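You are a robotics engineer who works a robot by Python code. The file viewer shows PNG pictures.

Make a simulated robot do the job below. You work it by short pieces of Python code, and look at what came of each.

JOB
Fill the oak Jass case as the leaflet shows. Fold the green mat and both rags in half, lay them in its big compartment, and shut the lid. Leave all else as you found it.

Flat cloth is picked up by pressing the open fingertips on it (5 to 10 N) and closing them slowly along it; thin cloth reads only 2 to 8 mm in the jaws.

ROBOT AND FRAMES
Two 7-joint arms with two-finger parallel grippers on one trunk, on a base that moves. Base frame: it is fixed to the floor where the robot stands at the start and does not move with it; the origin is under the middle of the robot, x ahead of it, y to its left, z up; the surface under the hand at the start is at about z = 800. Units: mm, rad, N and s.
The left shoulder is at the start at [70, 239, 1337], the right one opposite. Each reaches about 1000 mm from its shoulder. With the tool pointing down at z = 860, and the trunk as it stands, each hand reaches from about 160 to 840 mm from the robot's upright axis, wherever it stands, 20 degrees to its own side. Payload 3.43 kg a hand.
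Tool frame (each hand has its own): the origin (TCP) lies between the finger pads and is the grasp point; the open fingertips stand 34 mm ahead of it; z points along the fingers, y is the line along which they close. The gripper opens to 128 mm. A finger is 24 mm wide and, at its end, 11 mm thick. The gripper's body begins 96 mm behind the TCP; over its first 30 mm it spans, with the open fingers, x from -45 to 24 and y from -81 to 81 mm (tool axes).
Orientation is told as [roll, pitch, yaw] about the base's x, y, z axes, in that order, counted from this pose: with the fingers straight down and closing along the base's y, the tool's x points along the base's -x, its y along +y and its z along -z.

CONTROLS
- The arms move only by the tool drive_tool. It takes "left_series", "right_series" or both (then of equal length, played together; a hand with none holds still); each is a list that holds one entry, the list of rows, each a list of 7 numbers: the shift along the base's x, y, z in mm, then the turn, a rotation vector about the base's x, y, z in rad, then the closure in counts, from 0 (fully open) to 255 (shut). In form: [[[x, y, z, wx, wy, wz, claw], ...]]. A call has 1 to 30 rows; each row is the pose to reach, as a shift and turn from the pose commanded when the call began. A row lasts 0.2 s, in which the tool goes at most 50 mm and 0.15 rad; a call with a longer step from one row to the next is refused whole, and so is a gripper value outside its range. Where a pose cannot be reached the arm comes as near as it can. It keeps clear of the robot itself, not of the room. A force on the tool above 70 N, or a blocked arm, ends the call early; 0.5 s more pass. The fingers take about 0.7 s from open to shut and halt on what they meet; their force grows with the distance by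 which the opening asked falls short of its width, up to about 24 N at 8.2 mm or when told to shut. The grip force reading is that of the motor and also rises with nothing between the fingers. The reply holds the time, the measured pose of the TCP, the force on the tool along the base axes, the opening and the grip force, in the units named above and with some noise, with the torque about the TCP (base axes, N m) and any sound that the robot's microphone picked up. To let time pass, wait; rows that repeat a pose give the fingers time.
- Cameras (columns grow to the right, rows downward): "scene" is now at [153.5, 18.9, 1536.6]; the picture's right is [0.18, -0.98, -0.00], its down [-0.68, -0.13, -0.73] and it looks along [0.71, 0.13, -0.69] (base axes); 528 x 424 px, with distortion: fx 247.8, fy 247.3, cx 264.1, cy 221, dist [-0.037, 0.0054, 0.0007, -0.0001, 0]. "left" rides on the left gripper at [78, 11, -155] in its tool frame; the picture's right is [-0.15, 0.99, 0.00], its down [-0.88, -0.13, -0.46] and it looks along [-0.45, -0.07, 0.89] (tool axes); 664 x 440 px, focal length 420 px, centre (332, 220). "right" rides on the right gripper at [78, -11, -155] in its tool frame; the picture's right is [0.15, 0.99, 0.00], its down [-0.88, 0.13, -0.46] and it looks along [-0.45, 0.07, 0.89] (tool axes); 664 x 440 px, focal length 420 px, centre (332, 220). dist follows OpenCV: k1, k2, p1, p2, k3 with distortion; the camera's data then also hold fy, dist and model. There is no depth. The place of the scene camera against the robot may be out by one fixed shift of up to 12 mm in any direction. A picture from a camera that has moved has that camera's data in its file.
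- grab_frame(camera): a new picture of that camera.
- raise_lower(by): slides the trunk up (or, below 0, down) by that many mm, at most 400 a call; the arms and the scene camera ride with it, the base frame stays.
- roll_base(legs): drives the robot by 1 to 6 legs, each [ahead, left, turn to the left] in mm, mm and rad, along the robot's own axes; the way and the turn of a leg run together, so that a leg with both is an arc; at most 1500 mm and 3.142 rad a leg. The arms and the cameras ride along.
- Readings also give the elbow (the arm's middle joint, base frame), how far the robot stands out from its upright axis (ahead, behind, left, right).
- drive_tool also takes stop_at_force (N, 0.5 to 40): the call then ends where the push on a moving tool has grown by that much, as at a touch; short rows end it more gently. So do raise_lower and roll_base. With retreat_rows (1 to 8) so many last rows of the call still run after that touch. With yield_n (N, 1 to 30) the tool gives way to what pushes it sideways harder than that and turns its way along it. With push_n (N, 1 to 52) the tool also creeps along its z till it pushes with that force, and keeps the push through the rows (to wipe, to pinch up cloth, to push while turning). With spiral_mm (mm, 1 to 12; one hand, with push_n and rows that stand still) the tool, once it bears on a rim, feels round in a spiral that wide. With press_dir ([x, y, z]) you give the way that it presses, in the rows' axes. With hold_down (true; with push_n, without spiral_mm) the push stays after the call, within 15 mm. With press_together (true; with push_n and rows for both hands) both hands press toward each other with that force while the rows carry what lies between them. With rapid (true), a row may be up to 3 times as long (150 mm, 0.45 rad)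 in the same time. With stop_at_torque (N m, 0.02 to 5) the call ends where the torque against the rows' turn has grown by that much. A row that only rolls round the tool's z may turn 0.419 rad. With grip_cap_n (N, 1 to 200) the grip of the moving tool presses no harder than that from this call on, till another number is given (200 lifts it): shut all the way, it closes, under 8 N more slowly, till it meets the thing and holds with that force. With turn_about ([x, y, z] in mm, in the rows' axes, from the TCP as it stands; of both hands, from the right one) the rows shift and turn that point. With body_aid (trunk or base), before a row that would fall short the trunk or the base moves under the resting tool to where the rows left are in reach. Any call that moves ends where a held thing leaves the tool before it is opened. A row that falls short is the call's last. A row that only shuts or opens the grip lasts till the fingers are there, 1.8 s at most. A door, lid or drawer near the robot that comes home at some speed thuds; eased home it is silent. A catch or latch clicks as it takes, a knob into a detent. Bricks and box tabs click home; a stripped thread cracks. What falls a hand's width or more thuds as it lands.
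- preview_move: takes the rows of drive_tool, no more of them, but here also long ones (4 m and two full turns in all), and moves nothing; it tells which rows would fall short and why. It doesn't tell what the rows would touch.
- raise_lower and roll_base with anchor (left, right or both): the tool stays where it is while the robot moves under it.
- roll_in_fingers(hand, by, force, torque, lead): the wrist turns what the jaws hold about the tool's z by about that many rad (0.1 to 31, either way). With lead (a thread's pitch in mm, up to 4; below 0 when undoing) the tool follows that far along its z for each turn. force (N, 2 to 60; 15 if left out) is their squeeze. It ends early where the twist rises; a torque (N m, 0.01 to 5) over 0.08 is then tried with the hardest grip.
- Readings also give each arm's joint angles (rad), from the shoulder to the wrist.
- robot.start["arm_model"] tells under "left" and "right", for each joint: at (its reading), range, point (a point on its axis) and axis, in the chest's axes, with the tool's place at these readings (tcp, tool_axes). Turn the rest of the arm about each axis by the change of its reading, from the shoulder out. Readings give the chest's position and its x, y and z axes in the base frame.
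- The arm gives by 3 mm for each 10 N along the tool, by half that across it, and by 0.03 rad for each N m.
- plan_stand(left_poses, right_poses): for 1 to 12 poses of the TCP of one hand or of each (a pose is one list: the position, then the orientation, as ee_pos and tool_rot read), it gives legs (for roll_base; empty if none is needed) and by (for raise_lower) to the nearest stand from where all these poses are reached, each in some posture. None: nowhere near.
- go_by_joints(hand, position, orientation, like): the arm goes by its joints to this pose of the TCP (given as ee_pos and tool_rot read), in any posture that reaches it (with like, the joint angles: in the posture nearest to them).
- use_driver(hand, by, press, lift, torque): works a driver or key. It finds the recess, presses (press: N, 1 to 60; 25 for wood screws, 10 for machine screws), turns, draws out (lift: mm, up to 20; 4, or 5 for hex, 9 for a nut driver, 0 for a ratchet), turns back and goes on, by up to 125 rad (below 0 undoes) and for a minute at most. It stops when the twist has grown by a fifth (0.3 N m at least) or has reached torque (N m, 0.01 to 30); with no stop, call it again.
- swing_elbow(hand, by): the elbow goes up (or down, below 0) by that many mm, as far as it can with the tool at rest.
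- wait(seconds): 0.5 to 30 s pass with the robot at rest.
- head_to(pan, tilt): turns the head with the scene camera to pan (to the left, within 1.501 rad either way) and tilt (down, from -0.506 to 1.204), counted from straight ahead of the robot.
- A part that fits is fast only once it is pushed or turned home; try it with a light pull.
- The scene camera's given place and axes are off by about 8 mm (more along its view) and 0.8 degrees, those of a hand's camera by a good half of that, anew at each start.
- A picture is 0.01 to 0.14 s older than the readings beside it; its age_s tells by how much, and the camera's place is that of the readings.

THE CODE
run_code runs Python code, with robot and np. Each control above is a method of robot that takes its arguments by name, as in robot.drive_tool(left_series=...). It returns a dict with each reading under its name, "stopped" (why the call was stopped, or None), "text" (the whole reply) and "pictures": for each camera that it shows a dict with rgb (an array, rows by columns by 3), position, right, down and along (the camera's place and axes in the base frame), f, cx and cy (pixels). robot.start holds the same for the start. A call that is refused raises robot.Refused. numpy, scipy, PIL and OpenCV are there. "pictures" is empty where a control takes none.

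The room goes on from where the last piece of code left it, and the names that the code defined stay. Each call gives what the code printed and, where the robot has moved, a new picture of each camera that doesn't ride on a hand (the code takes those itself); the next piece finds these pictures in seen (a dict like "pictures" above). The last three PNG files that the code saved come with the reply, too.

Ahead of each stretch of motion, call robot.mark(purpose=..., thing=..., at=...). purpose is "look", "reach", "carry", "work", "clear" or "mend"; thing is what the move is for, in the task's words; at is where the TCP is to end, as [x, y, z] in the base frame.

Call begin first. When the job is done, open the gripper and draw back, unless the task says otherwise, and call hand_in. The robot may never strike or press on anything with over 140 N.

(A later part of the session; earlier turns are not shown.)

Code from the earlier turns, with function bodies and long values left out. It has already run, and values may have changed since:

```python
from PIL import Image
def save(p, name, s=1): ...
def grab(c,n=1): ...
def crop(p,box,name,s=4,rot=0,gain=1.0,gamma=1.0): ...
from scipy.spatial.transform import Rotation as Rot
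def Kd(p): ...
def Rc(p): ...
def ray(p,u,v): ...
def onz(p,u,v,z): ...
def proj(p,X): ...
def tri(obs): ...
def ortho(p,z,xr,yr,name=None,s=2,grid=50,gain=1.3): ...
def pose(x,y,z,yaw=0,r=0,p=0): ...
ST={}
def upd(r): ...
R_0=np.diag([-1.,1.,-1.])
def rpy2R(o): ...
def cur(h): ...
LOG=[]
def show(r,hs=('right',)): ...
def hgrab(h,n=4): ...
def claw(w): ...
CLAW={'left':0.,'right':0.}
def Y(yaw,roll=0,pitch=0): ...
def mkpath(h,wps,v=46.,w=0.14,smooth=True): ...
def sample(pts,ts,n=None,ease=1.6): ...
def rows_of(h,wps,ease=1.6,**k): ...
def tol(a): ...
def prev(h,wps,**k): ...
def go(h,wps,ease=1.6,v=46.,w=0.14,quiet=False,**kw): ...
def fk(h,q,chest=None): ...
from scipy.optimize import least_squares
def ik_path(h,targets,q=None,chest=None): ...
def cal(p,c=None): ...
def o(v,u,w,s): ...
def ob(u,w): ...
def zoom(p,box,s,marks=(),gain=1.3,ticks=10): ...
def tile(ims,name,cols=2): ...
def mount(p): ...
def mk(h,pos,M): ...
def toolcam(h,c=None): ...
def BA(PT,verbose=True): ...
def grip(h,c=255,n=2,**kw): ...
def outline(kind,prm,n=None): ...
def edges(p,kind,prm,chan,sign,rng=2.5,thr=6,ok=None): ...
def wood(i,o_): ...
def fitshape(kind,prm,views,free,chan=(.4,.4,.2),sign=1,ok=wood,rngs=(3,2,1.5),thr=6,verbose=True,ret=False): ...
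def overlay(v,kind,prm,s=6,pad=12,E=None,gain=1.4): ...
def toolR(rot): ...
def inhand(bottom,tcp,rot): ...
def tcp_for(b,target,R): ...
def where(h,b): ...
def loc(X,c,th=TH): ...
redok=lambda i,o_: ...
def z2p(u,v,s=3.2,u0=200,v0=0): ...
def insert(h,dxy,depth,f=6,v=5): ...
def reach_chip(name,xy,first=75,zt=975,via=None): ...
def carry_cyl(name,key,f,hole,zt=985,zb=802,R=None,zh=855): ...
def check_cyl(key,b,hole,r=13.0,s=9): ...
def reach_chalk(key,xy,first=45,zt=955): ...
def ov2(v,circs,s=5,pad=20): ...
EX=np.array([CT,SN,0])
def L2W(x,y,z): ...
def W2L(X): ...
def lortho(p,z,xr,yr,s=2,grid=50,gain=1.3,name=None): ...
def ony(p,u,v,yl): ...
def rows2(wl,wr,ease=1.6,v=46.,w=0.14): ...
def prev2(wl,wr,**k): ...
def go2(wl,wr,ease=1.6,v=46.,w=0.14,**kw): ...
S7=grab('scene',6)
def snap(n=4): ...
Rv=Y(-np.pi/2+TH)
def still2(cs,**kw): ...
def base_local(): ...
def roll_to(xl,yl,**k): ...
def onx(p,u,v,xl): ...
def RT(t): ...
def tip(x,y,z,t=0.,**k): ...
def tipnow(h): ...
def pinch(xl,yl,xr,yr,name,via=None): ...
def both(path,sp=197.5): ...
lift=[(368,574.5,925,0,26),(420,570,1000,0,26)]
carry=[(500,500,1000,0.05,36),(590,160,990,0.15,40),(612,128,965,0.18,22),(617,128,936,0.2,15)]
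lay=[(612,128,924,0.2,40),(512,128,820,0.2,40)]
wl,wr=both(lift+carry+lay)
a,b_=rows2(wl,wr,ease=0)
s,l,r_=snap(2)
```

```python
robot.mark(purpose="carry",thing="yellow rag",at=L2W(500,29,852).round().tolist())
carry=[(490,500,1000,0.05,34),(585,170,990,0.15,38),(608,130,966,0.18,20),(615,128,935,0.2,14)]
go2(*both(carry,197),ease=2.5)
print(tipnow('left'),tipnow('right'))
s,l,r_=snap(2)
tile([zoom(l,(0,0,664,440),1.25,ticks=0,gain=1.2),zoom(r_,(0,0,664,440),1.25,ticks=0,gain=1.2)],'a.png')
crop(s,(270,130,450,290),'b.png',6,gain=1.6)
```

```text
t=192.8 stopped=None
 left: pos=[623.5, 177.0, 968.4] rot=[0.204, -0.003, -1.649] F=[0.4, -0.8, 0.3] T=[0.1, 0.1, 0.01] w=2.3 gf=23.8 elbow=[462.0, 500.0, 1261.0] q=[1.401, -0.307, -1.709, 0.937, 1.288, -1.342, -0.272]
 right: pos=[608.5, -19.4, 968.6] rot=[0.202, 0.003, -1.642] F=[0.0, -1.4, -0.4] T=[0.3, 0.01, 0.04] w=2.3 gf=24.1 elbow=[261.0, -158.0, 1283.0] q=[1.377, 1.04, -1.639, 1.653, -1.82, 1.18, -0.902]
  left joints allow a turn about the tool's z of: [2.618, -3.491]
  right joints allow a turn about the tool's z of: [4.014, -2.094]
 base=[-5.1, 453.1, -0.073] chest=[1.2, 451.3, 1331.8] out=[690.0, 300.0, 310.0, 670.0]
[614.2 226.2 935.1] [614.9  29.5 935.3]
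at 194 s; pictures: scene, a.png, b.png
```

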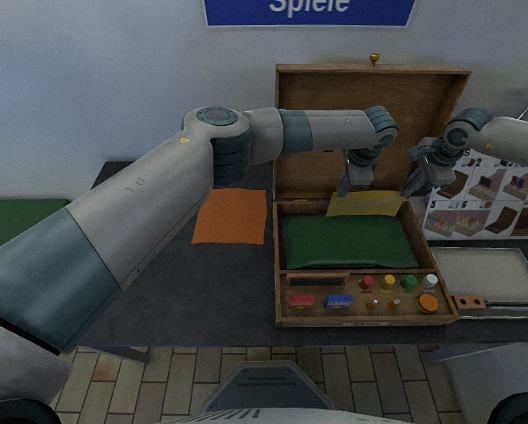

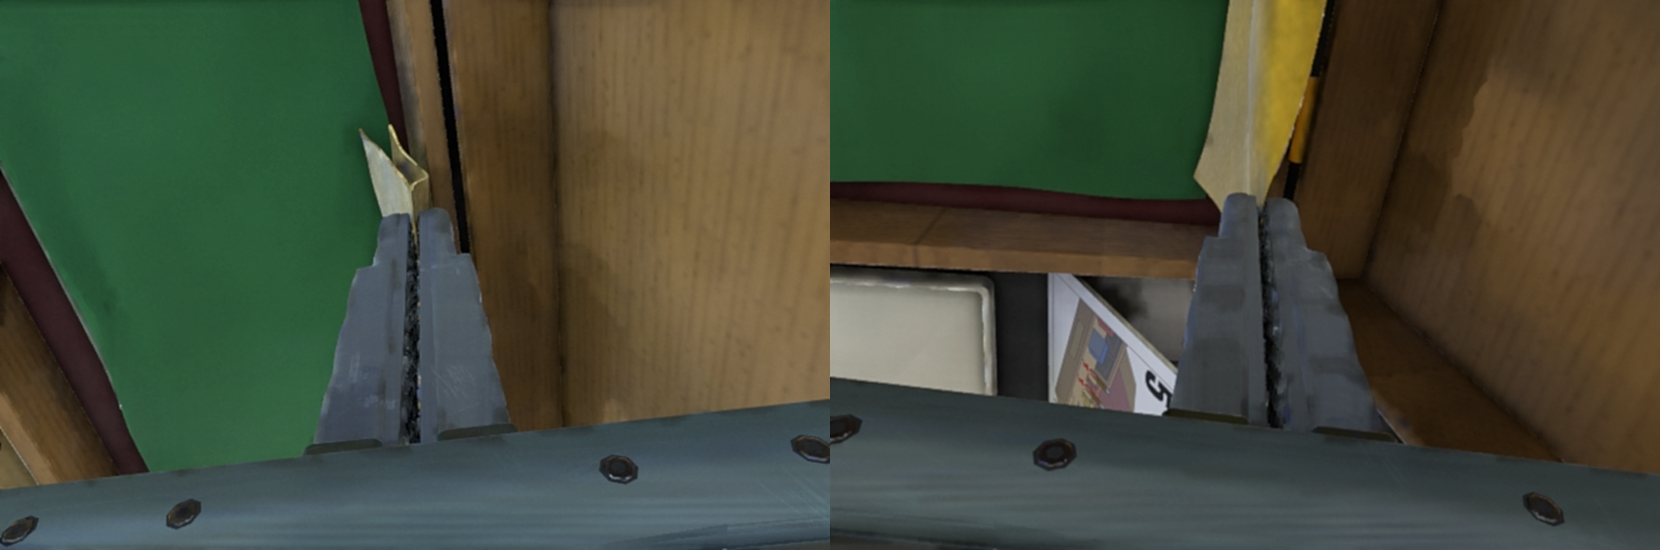

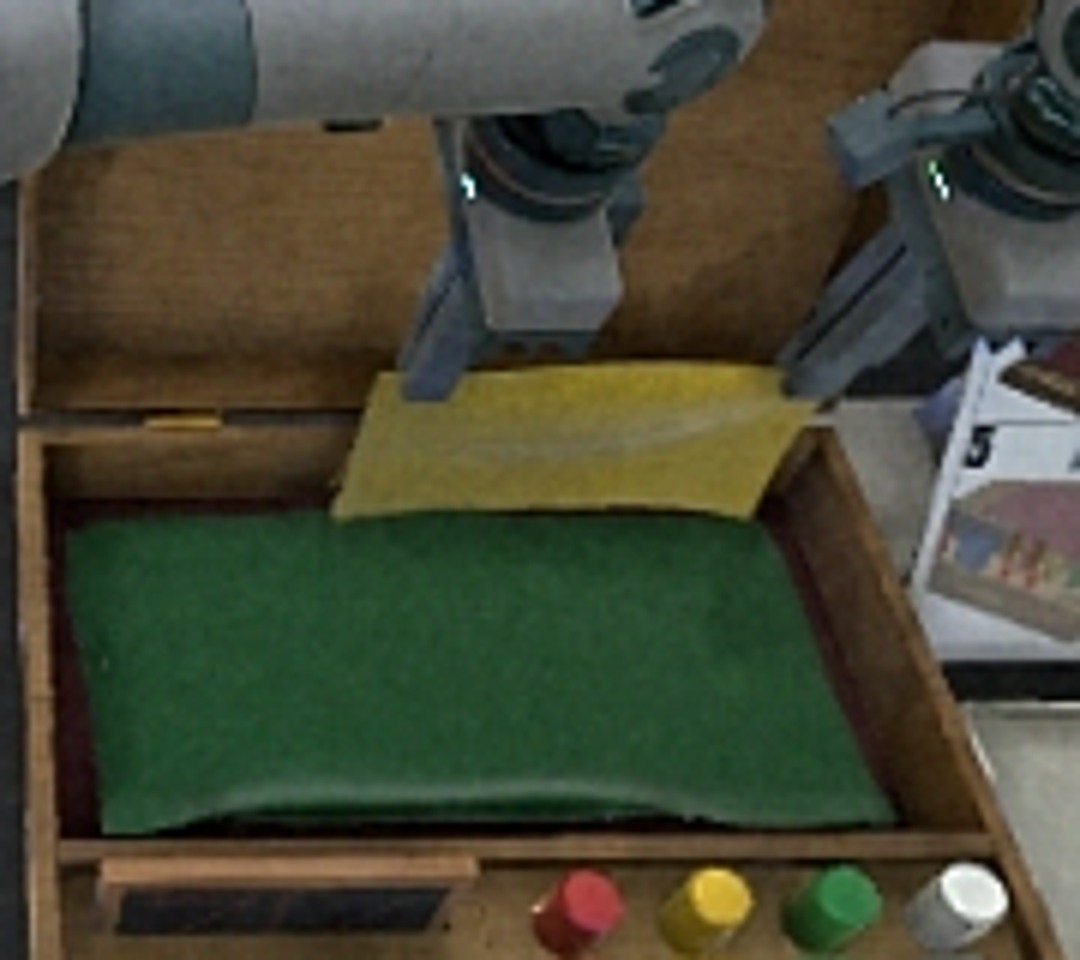

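```python
t=tri([(cal(l),288,102.4),(cal(s),270+333/6-.5,130+521/6-.5)]);print(W2L(t[0]).round(1),t[1])
t=tri([(cal(r_),292,142.4),(cal(s),270+752/6-.5,130+519/6-.5)]);print(W2L(t[0]).round(1),t[1])
print(W2L(onz(cal(l),312,100,825)))
lay=[(612,128,925,0.2,8),(600,128,916,0.2,11),(583,128,905,0.21,14),(560,128,885,0.23,16),(530,128,853,0.27,16),(511,128,830,0.3,13),(500,128,818,0.3,9)]
prev2(*both(lay,197),ease=1.5)
```

```text
[608.5 251.2 822.9] [[-0.0, -1.1], [0.2, 0.0]]
[606.8  12.3 824.8] [[0.5, -0.8], [0.2, 0.1]]
[624.77634427 249.47369823 825.        ]
15 rows: every row is in reach
at 194 s; pictures: scene
```

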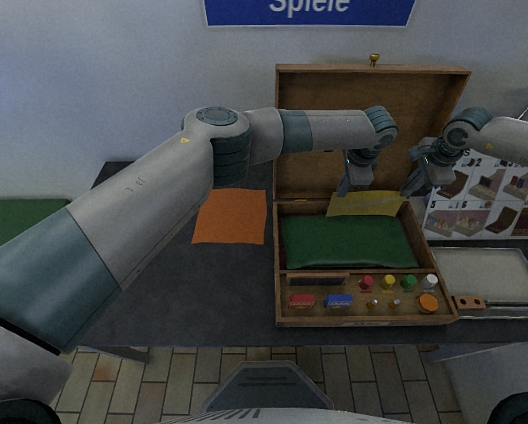

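```python
lay=[(613,128,927,0.2,8),(599,128,919,0.2,11),(581,128,908,0.2,14),(558,128,887,0.21,16),(528,128,856,0.22,16),(508,128,832,0.22,13),(497,128,819.5,0.22,9)]
go2(*both(lay,197),ease=1.5)
print(tipnow('left'),tipnow('right'))
s,l,r_=snap(2)
tile([zoom(l,(0,0,664,440),1.25,ticks=0,gain=1.2),zoom(r_,(0,0,664,440),1.25,ticks=0,gain=1.2)],'a.png')
```

```text
t=196.9 stopped=None
 left: pos=[505.9, 187.0, 852.7] rot=[0.22, 0.0, -1.649] F=[-0.1, -1.2, 0.5] T=[0.17, 0.01, 0.04] w=2.3 gf=23.8 elbow=[450.0, 515.0, 1194.0] q=[1.243, -0.276, -1.885, 1.232, 1.1, -1.276, 0.087]
 right: pos=[490.5, -10.0, 852.5] rot=[0.216, 0.005, -1.651] F=[0.1, -0.6, 0.2] T=[0.17, 0.03, 0.02] w=2.3 gf=24.0 elbow=[199.0, -182.0, 1248.0] q=[1.154, 1.164, -1.747, 1.883, -2.126, 0.96, -0.642]
  left joints allow a turn about the tool's z of: [3.142, -3.316]
  right joints allow a turn about the tool's z of: [3.84, -2.618]
 base=[-5.1, 453.1, -0.073] chest=[0.2, 451.2, 1333.5] out=[570.0, 300.0, 310.0, 700.0]
[496.8 226.8 819.5] [497.   29.4 819.3]
at 197 s; pictures: scene, a.png
```

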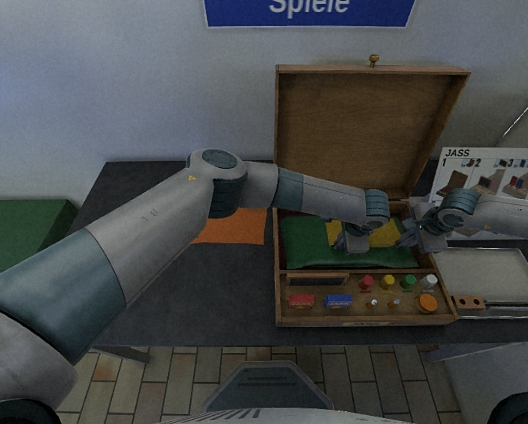

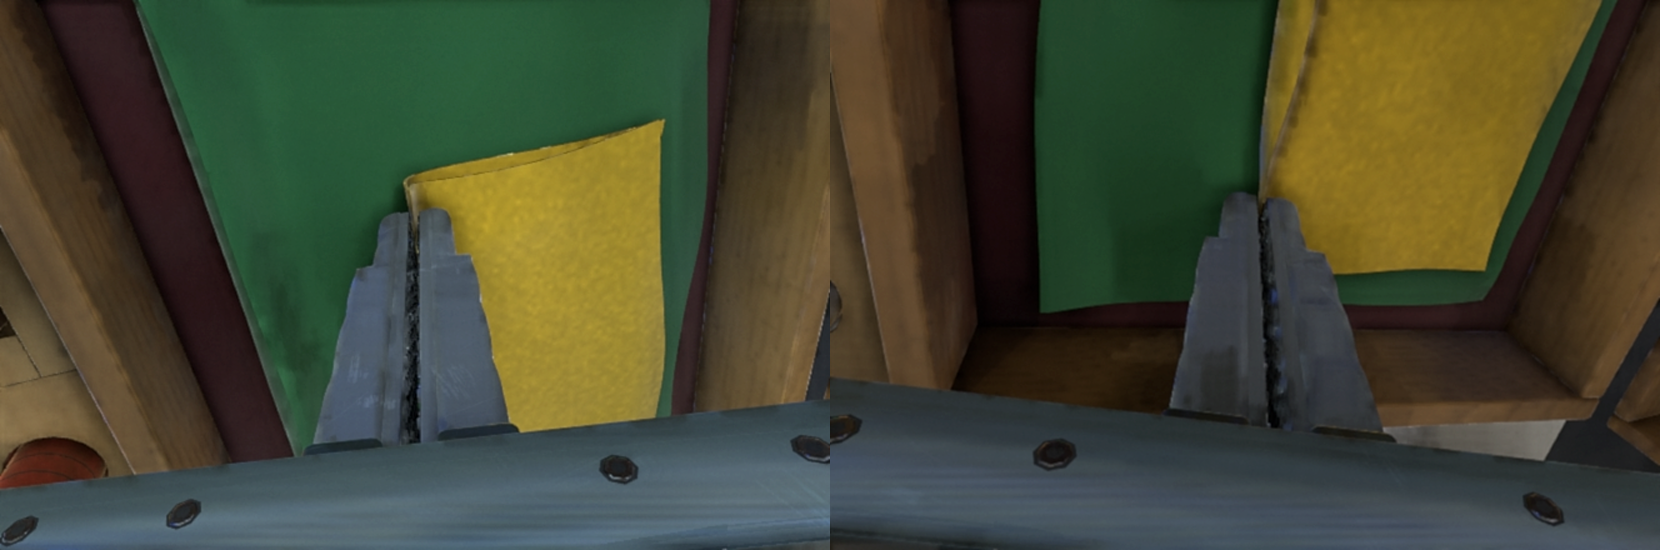

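```python
def ik_fixed(h,p,Rr,q3,q=None):
    q=np.array(ST[h+'_joint angles'] if q is None else q,float)
    def f(x):
        t,Rt,pts=fk(h,x); return np.r_[(np.array(p)-t)/100,Rot.from_matrix(Rr.as_matrix()@R_0@Rt.T).as_rotvec(),x[2]-q3]
    s_=least_squares(f,q); return s_.x,fk(h,s_.x)[2],np.abs(s_.fun).max()
LA=np.radians(100)
def lid_dist(X,ang=LA):
    Xl=W2L(X); d=Xl[...,[0,2]]-[650,861]; u=np.array([-np.cos(ang),np.sin(ang)]); n=np.array([np.sin(ang),np.cos(ang)])
    a=d@u;b_=d@n;y=Xl[...,1]
    return np.sqrt(np.maximum(np.maximum(-a,a-392),0)**2+np.maximum(np.maximum(-b_,b_-62),0)**2+np.maximum(np.maximum(-34-y,y-430),0)**2)
for yr in(476,486):
  for z in(836,950):
    for q3 in(-1.6,-1.9):
        q_,pts,e=ik_fixed('right',L2W(634,yr,z),Rv,q3,[1.164,0.227,-1.866,1.937,-2.091,1.377,0.26])
        seg=np.linspace(pts[3],pts[5],12); 
        print(yr,z,q3,q_.round(2),W2L(pts[3]).round(),'forearm axis to lid',lid_dist(seg).round()[[0,4,8,10,11]],round(e,3))
fig=zoom(S7,(330,90,420,190),9,gain=1.6);Image.fromarray(fig).save('a.png')
print(np.linalg.norm(np.array([384.6,159.7,1246])-cal(S7)['position']),(np.array([384.6,159.7,1246])-cal(S7)['position'])@cal(S7)['along'],proj(cal(S7),[384.6,159.7,1246]))
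```

```text
476 836 -1.6 [ 1.17  0.04 -1.6   0.96 -1.88  1.32 -0.6 ] [ 426.  227. 1167.] forearm axis to lid [273. 193. 113.  76.  70.] 0.0
476 836 -1.9 [ 1.3   0.02 -1.9   0.96 -1.61  1.15 -0.57] [ 441.  235. 1210.] forearm axis to lid [266. 188. 111.  76.  70.] 0.0
476 950 -1.6 [ 1.35  0.11 -1.6   1.17 -1.76  1.44 -0.49] [ 449.  198. 1237.] forearm axis to lid [263. 194. 124.  92.  86.] 0.0
476 950 -1.9 [ 1.5   0.08 -1.9   1.17 -1.5   1.24 -0.48] [ 458.  208. 1293.] forearm axis to lid [264. 194. 125.  92.  86.] 0.0
486 836 -1.6 [ 1.17  0.02 -1.6   0.94 -1.88  1.31 -0.6 ] [ 426.  237. 1167.] forearm axis to lid [274. 193. 113.  80.  77.] 0.0
486 836 -1.9 [ 1.3  -0.   -1.9   0.94 -1.61  1.15 -0.57] [ 440.  245. 1209.] forearm axis to lid [267. 189. 111.  80.  77.] 0.0
486 950 -1.6 [ 1.35  0.09 -1.6   1.15 -1.76  1.44 -0.49] [ 449.  208. 1237.] forearm axis to lid [263. 194. 124.  95.  91.] 0.0
486 950 -1.9 [ 1.5   0.06 -1.9   1.15 -1.5   1.24 -0.48] [ 458.  218. 1293.] forearm axis to lid [264. 194. 125.  95.  91.] 0.0
498.7159398516996 432.255238643698 [[367.05740801 125.15129621]]
at 197 s; pictures: a.png
```

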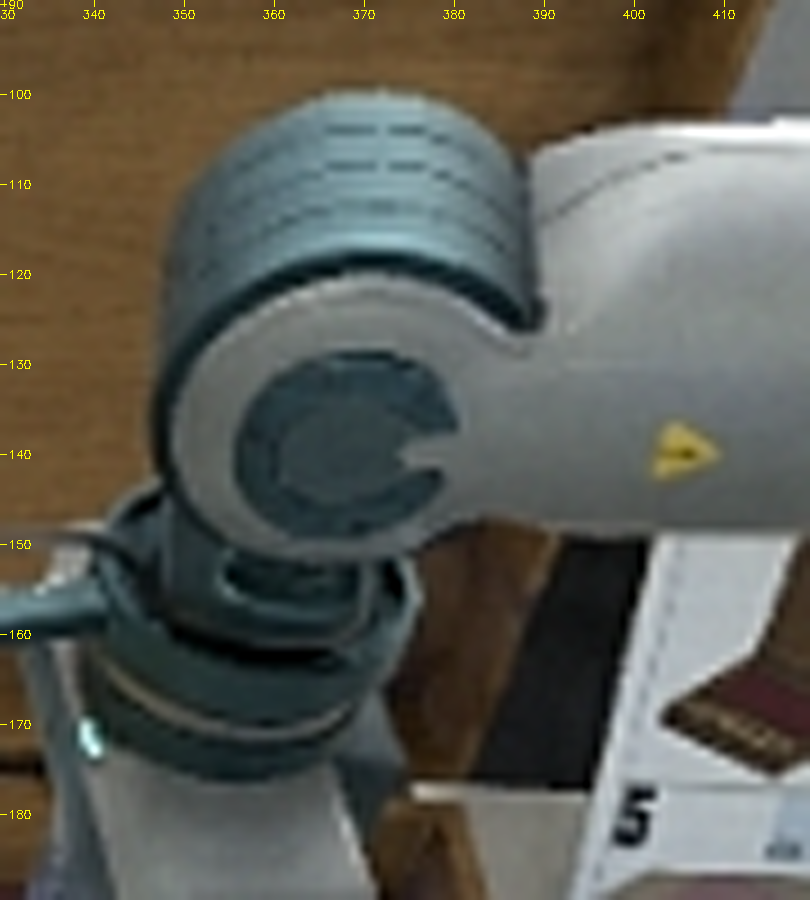

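```python
def release2(name,at):
    robot.mark(purpose="clear",thing=name,at=at)
    rows=[[[*map(float,-4*EX),0,0,0,claw(16)]]*2]
    show(robot.drive_tool(left_series=rows,right_series=rows),('left','right'));CLAW['left']=CLAW['right']=claw(16)
release2('yellow rag',ST['right_ee_pos'])
robot.mark(purpose="reach",thing="orange rag",at=L2W(634,483,836).round().tolist())
vl=[dict(d=[0,0,25],v=14),dict(p=L2W(490,240,945),v=32),dict(p=L2W(540,670,945),R=Rv,c=claw(42)),dict(p=L2W(600,690,925))]
vr=[dict(d=[0,0,25],v=14),dict(p=L2W(490,43,945),v=32),dict(p=L2W(536,476,945),R=Rv,c=claw(42)),dict(p=L2W(596,496,925))]
def pinch(xl,yl,xr,yr,name,via=None):
    wl=[dict(p=L2W(xl,yl,875),R=Rv,c=claw(42),v=30),dict(p=L2W(xl,yl,839.5),v=18)];wr=[dict(p=L2W(xr,yr,875),R=Rv,c=claw(42),v=30),dict(p=L2W(xr,yr,839.5),v=18)]
    if via: wl=via[0]+wl;wr=via[1]+wr
    a,b_=rows2(wl,wr);t=robot.preview_move(left_series=tol(a),right_series=tol(b_))['text'];print(t)
    assert 'every row' in t
    r=go2(wl,wr); assert r['stopped'] is None
    robot.mark(purpose="work",thing=name,at=L2W(xr,yr,835).round().tolist())
    still2([claw(42)]*4,push_n=7)
    assert min(ST['left_contact_force'][2],ST['right_contact_force'][2])>3.5
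    still2([claw(w) for w in(37,32,27,22,17,12,0)],push_n=7)
pinch(639.5,676,634.3,483,'orange rag',(vl,vr))
s,l,r_=snap(2)
tile([zoom(l,(0,0,664,440),1.25,ticks=0,gain=1.0),zoom(r_,(0,0,664,440),1.25,ticks=0,gain=1.0)],'a.png')
```

```text
t=197.6 stopped=None
 left: pos=[502.4, 187.4, 852.4] rot=[0.22, 0.002, -1.651] F=[0.7, -1.0, 0.6] T=[0.18, 0.15, 0.04] w=16.4 gf=0.1 elbow=[450.0, 515.0, 1193.0] q=[1.241, -0.276, -1.885, 1.241, 1.098, -1.281, 0.096]
 right: pos=[486.1, -9.4, 851.9] rot=[0.225, 0.005, -1.651] F=[-0.5, -1.1, 0.0] T=[0.24, -0.08, 0.04] w=16.4 gf=0.0 elbow=[195.0, -183.0, 1248.0] q=[1.147, 1.175, -1.745, 1.899, -2.147, 0.953, -0.627]
  left joints allow a turn about the tool's z of: [3.142, -3.316]
  right joints allow a turn about the tool's z of: [3.84, -2.618]
 base=[-5.1, 453.1, -0.073] chest=[0.2, 451.2, 1333.4] out=[570.0, 300.0, 310.0, 700.0]
every row is in reach
t=203.1 stopped=None
 left: pos=[691.5, 622.2, 839.6] rot=[-0.002, -0.004, -1.648] F=[-0.2, -0.3, -0.1] T=[0.06, -0.04, 0.0] w=40.6 gf=0.1 elbow=[469.0, 840.1, 1221.0] q=[1.295, 0.504, -1.806, 1.265, 1.438, -1.147, -0.757]
 right: pos=[671.3, 430.8, 840.1] rot=[-0.005, -0.003, -1.656] F=[-0.1, 0.7, -0.1] T=[-0.09, 0.01, -0.01] w=42.5 gf=0.1 elbow=[448.0, 193.0, 1178.0] q=[1.204, 0.049, -1.644, 0.997, -1.838, 1.304, -0.562]
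  left joints allow a turn about the tool's z of: [2.094, -3.84]
  right joints allow a turn about the tool's z of: [3.665, -2.443]
 base=[-5.1, 453.1, -0.073] chest=[2.5, 455.8, 1333.7] out=[750.0, 300.0, 500.0, 310.0]
t=204.6 stopped=None
 left: pos=[691.4, 621.9, 835.9] rot=[0.0, 0.0, -1.648] F=[-1.8, 1.3, 9.2] T=[0.26, 0.0, 0.0] w=40.6 gf=0.0 elbow=[469.0, 836.0, 1217.0] q=[1.286, 0.496, -1.805, 1.244, 1.435, -1.145, -0.764]
 right: pos=[671.6, 430.5, 834.9] rot=[0.0, -0.005, -1.655] F=[0.4, -0.8, 9.2] T=[0.1, -0.05, 0.01] w=40.6 gf=0.0 elbow=[447.0, 197.0, 1175.0] q=[1.197, 0.042, -1.648, 0.974, -1.843, 1.292, -0.574]
  left_mean force: [-0.98, 0.71, 5.61]
  right_mean force: [-0.34, -0.61, 5.3]
  left joints allow a turn about the tool's z of: [2.094, -3.84]
  right joints allow a turn about the tool's z of: [3.665, -2.443]
 base=[-5.1, 453.1, -0.073] chest=[-0.1, 455.9, 1333.8] out=[750.0, 300.0, 500.0, 300.0]
t=212.2 stopped=None
 left: pos=[691.6, 621.2, 836.0] rot=[0.0, 0.002, -1.653] F=[-1.7, 0.0, 6.7] T=[0.17, -0.05, 0.02] w=3.5 gf=3.2 elbow=[469.0, 836.0, 1217.0] q=[1.286, 0.496, -1.803, 1.248, 1.431, -1.147, -0.764]
 right: pos=[671.4, 430.8, 835.0] rot=[0.0, -0.009, -1.653] F=[0.8, -0.4, 6.9] T=[0.11, 0.04, -0.03] w=2.3 gf=24.1 elbow=[447.0, 197.0, 1175.0] q=[1.197, 0.04, -1.649, 0.976, -1.843, 1.295, -0.571]
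  left_mean force: [-1.29, 0.0, 6.94]
  right_mean force: [0.48, -0.44, 6.94]
  left joints allow a turn about the tool's z of: [2.094, -3.84]
  right joints allow a turn about the tool's z of: [3.665, -2.443]
 base=[-5.1, 453.1, -0.073] chest=[0.6, 455.8, 1333.7] out=[750.0, 300.0, 500.0, 300.0]
at 212 s; pictures: scene, a.png
```

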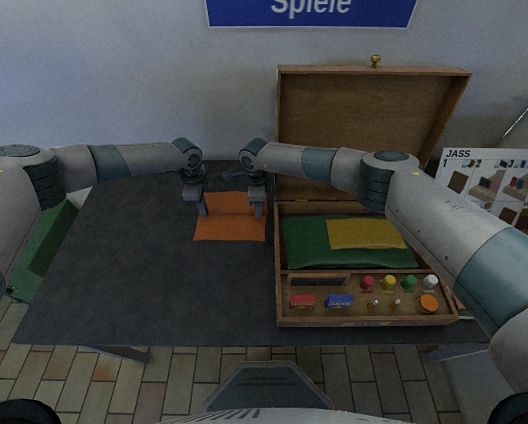

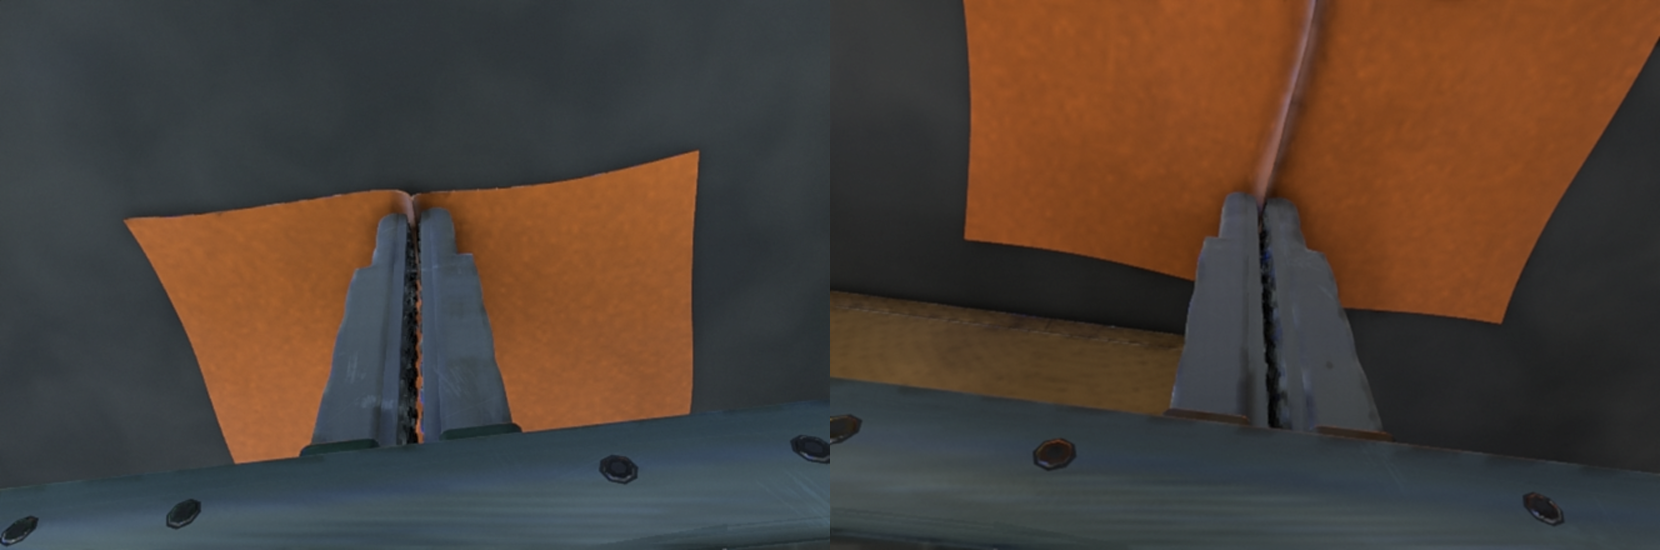

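```python
print(tipnow('left'),tipnow('right'))
robot.mark(purpose="work",thing="orange rag",at=L2W(560,484,1030).round().tolist())
wl=[dict(d=[0,0,27],v=10),tip(637,676.5,925,0,v=26),tip(560,677,1000,0.1,v=28)]
wr=[dict(d=[0,0,27],v=10),tip(635,483.5,925,0,v=26),tip(560,484,1000,0.1,v=28)]
go2(wl,wr)
s,l,r_=snap(2)
tile([zoom(l,(0,0,664,440),1.25,ticks=0,gain=1.0),zoom(r_,(0,0,664,440),1.25,ticks=0,gain=1.0)],'a.png')
crop(s,(160,130,440,290),'b.png',5,gain=1.6)
```

```text
[639.7 674.6 802. ] [634.8 482.8 801. ]
t=215.2 stopped=None
 left: pos=[609.2, 631.8, 1029.3] rot=[0.091, -0.007, -1.653] F=[0.4, -2.3, -0.2] T=[0.0, 0.11, -0.01] w=2.3 gf=23.8 elbow=[436.0, 934.0, 1325.0] q=[1.566, 0.756, -1.742, 1.892, 1.426, -1.361, -0.422]
 right: pos=[593.9, 438.0, 1030.2] rot=[0.093, 0.009, -1.653] F=[0.1, 1.3, -0.7] T=[0.2, 0.0, 0.0] w=2.3 gf=24.6 elbow=[463.0, 115.0, 1277.0] q=[1.442, 0.229, -1.567, 1.658, -1.792, 1.534, -0.129]
  left joints allow a turn about the tool's z of: [2.618, -3.491]
  right joints allow a turn about the tool's z of: [3.316, -2.793]
 base=[-5.1, 453.1, -0.073] chest=[2.1, 456.1, 1331.5] out=[660.0, 300.0, 590.0, 360.0]
at 216 s; pictures: scene, a.png, b.png
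```

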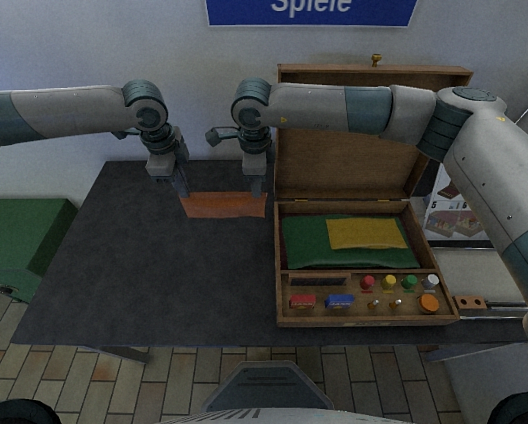

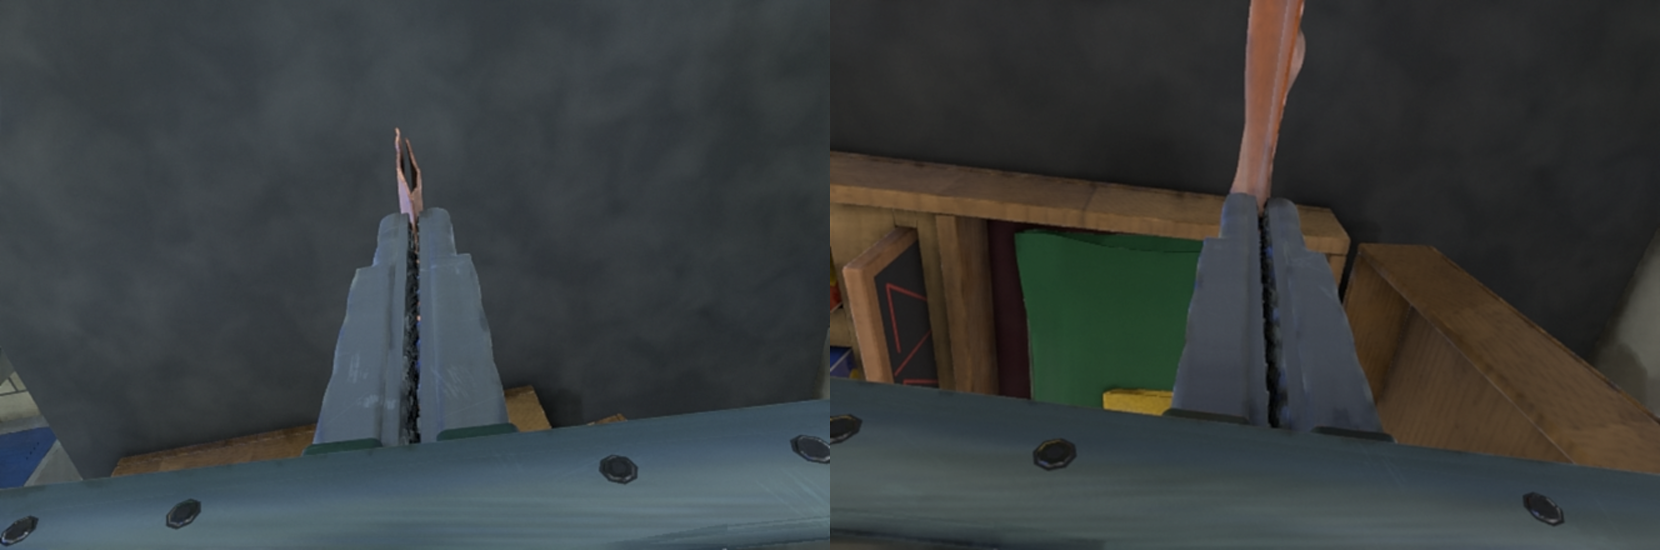

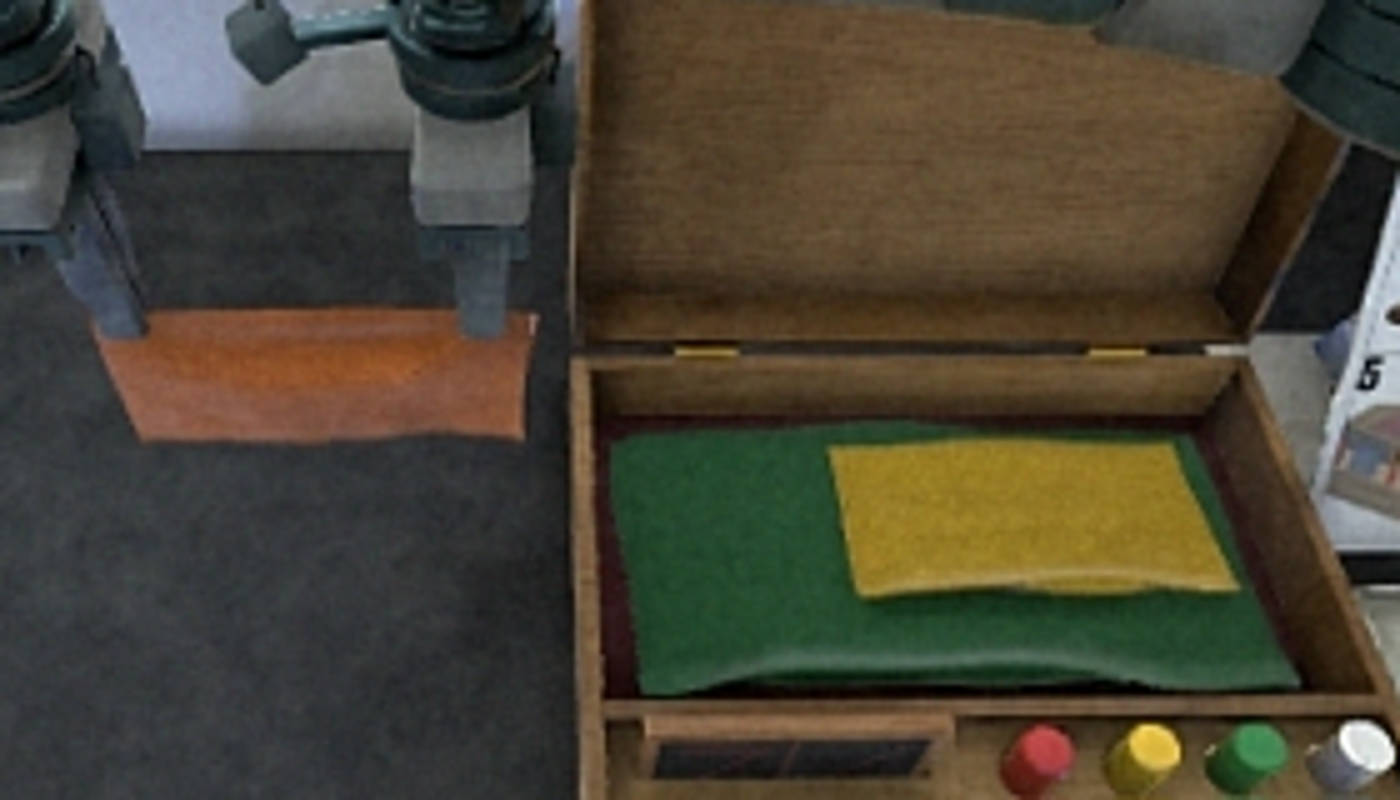

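```python
robot.mark(purpose="carry",thing="orange rag",at=L2W(498,182,854).round().tolist())
carry=[(565,520,1000,0.14,30),(592,315,990,0.19,36),(611,281,966,0.2,20),(619,279,938,0.2,14)]
prev2(*both(carry,193),ease=2.5)
go2(*both(carry,193),ease=2.5)
print(tipnow('left'),tipnow('right'))
s,l,r_=snap(2)
tile([zoom(l,(0,0,664,440),1.25,ticks=0,gain=1.2),zoom(r_,(0,0,664,440),1.25,ticks=0,gain=1.2)],'a.png')
crop(s,(260,130,440,290),'b.png',6,gain=1.6)
```

```text
15 rows: every row is in reach
t=220.2 stopped=None
 left: pos=[640.7, 325.9, 971.7] rot=[0.206, 0.005, -1.644] F=[-0.3, -1.8, 0.9] T=[0.11, 0.0, 0.02] w=2.3 gf=24.3 elbow=[508.0, 651.0, 1277.0] q=[1.456, 0.061, -1.754, 1.395, 1.278, -1.328, -0.169]
 right: pos=[624.2, 133.8, 970.8] rot=[0.204, -0.009, -1.649] F=[-0.6, 0.1, -0.2] T=[0.22, -0.11, 0.03] w=2.3 gf=24.3 elbow=[339.0, -97.0, 1264.0] q=[1.36, 0.805, -1.607, 1.758, -1.936, 1.307, -0.56]
  left joints allow a turn about the tool's z of: [2.793, -3.84]
  right joints allow a turn about the tool's z of: [4.014, -2.443]
 base=[-5.1, 453.1, -0.073] chest=[1.8, 452.9, 1332.0] out=[700.0, 300.0, 310.0, 600.0]
[619.6 376.3 938.4] [618.4 183.  937.5]
at 220 s; pictures: scene, a.png, b.png
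```

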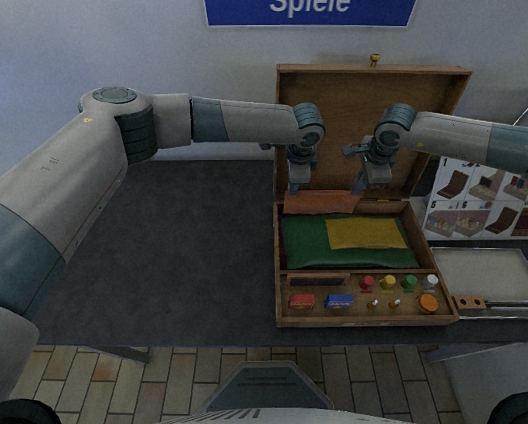

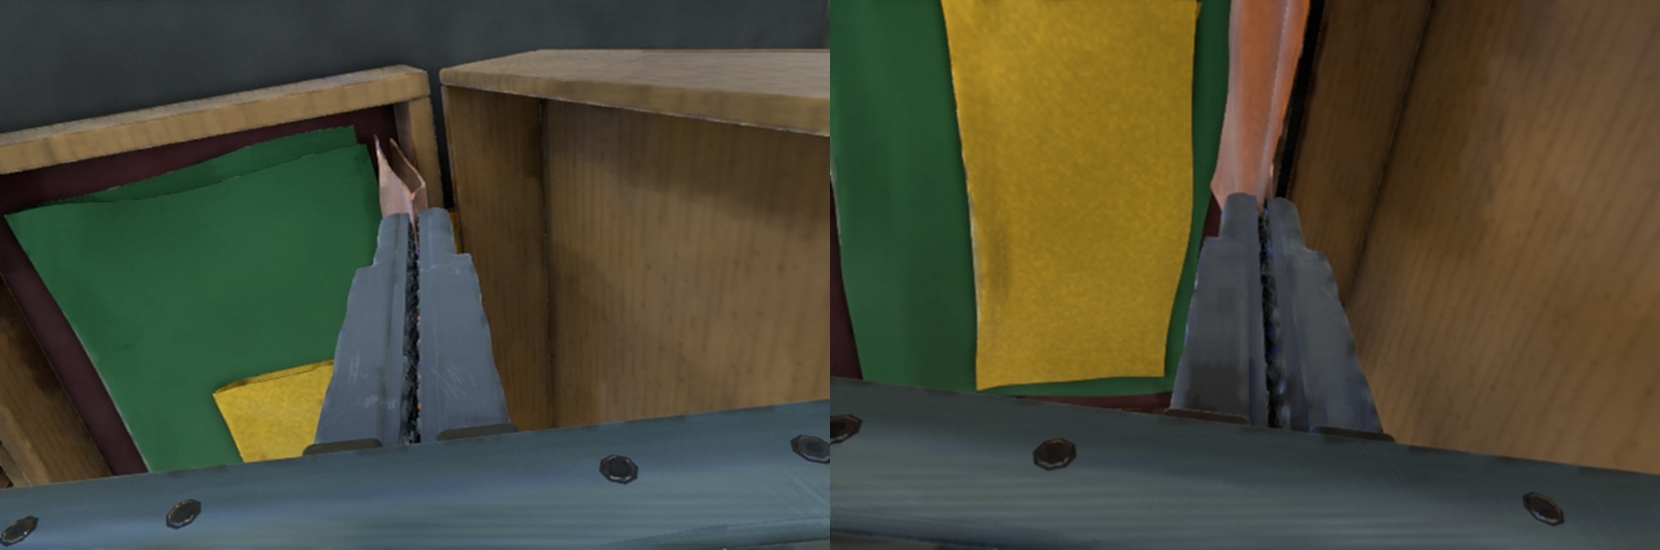

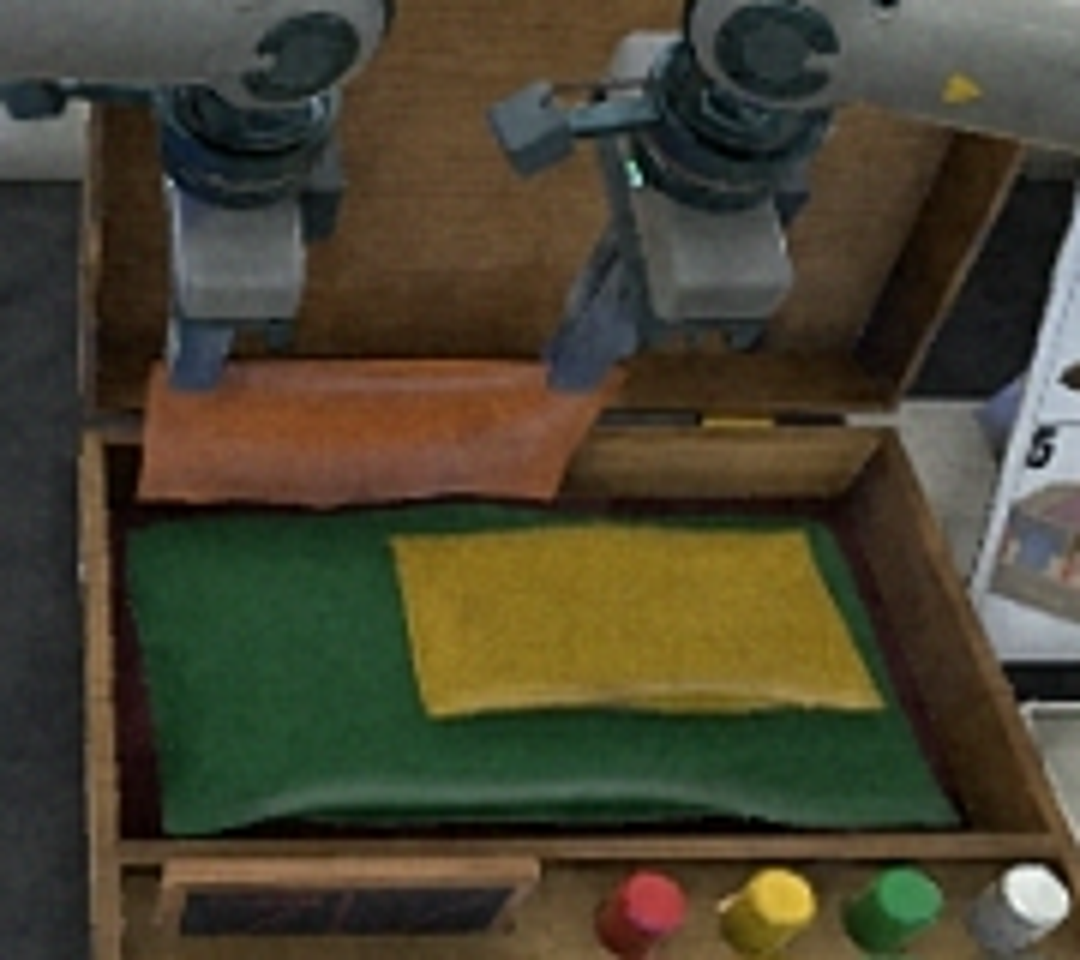

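```python
t1=tri([(cal(l),300,108),(cal(s),260+138/6-.5,130+501/6-.5)]);print(W2L(t1[0]).round(1),t1[1])
t2=tri([(cal(r_),304,149),(cal(s),260+555/6-.5,130+499/6-.5)]);print(W2L(t2[0]).round(1),t2[1])
zb=(t1[0][2]+t2[0][2])/2; Lh=938-zb; print('hang',Lh)
dz=float(np.clip(Lh-112,-6,4))+1.5
lay=[(619,279,927+dz,0.2,8),(605,279,919+dz,0.2,11),(587,279,908+dz,0.2,14),(564,279,887+dz,0.21,16),(534,279,857,0.22,16),(515,279,835,0.22,13),(504-dz/2,279,823,0.22,9)]
go2(*both(lay,193),ease=1.5)
print(tipnow('left'),tipnow('right'))
s,l,r_=snap(2)
tile([zoom(l,(0,0,664,440),1.25,ticks=0,gain=1.2),zoom(r_,(0,0,664,440),1.25,ticks=0,gain=1.2)],'a.png')
```

```text
[620.8 396.9 827.5] [[-0.4, -1.0], [0.2, -0.1]]
[618.6 160.8 830.1] [[-0.1, 0.3], [-0.1, 0.0]]
hang 109.20000000000005
t=223.5 stopped=None
 left: pos=[524.8, 334.0, 856.8] rot=[0.216, -0.003, -1.651] F=[0.2, -2.0, 0.9] T=[0.2, 0.09, 0.03] w=2.3 gf=24.4 elbow=[492.0, 658.0, 1204.0] q=[1.293, 0.072, -1.902, 1.637, 1.025, -1.276, 0.157]
 right: pos=[510.5, 141.4, 856.7] rot=[0.218, 0.005, -1.649] F=[-0.1, 0.4, 0.2] T=[0.11, -0.02, 0.01] w=2.3 gf=24.0 elbow=[286.0, -122.9, 1206.0] q=[1.134, 0.901, -1.703, 1.988, -2.25, 1.183, -0.312]
  left joints allow a turn about the tool's z of: [3.316, -3.665]
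  right joints allow a turn about the tool's z of: [4.189, -3.142]
 base=[-5.1, 453.1, -0.073] chest=[0.9, 452.7, 1332.0] out=[580.0, 300.0, 310.0, 630.0]
[503.7 374.8 823.6] [504.9 181.9 823.5]
at 224 s; pictures: scene, a.png
```

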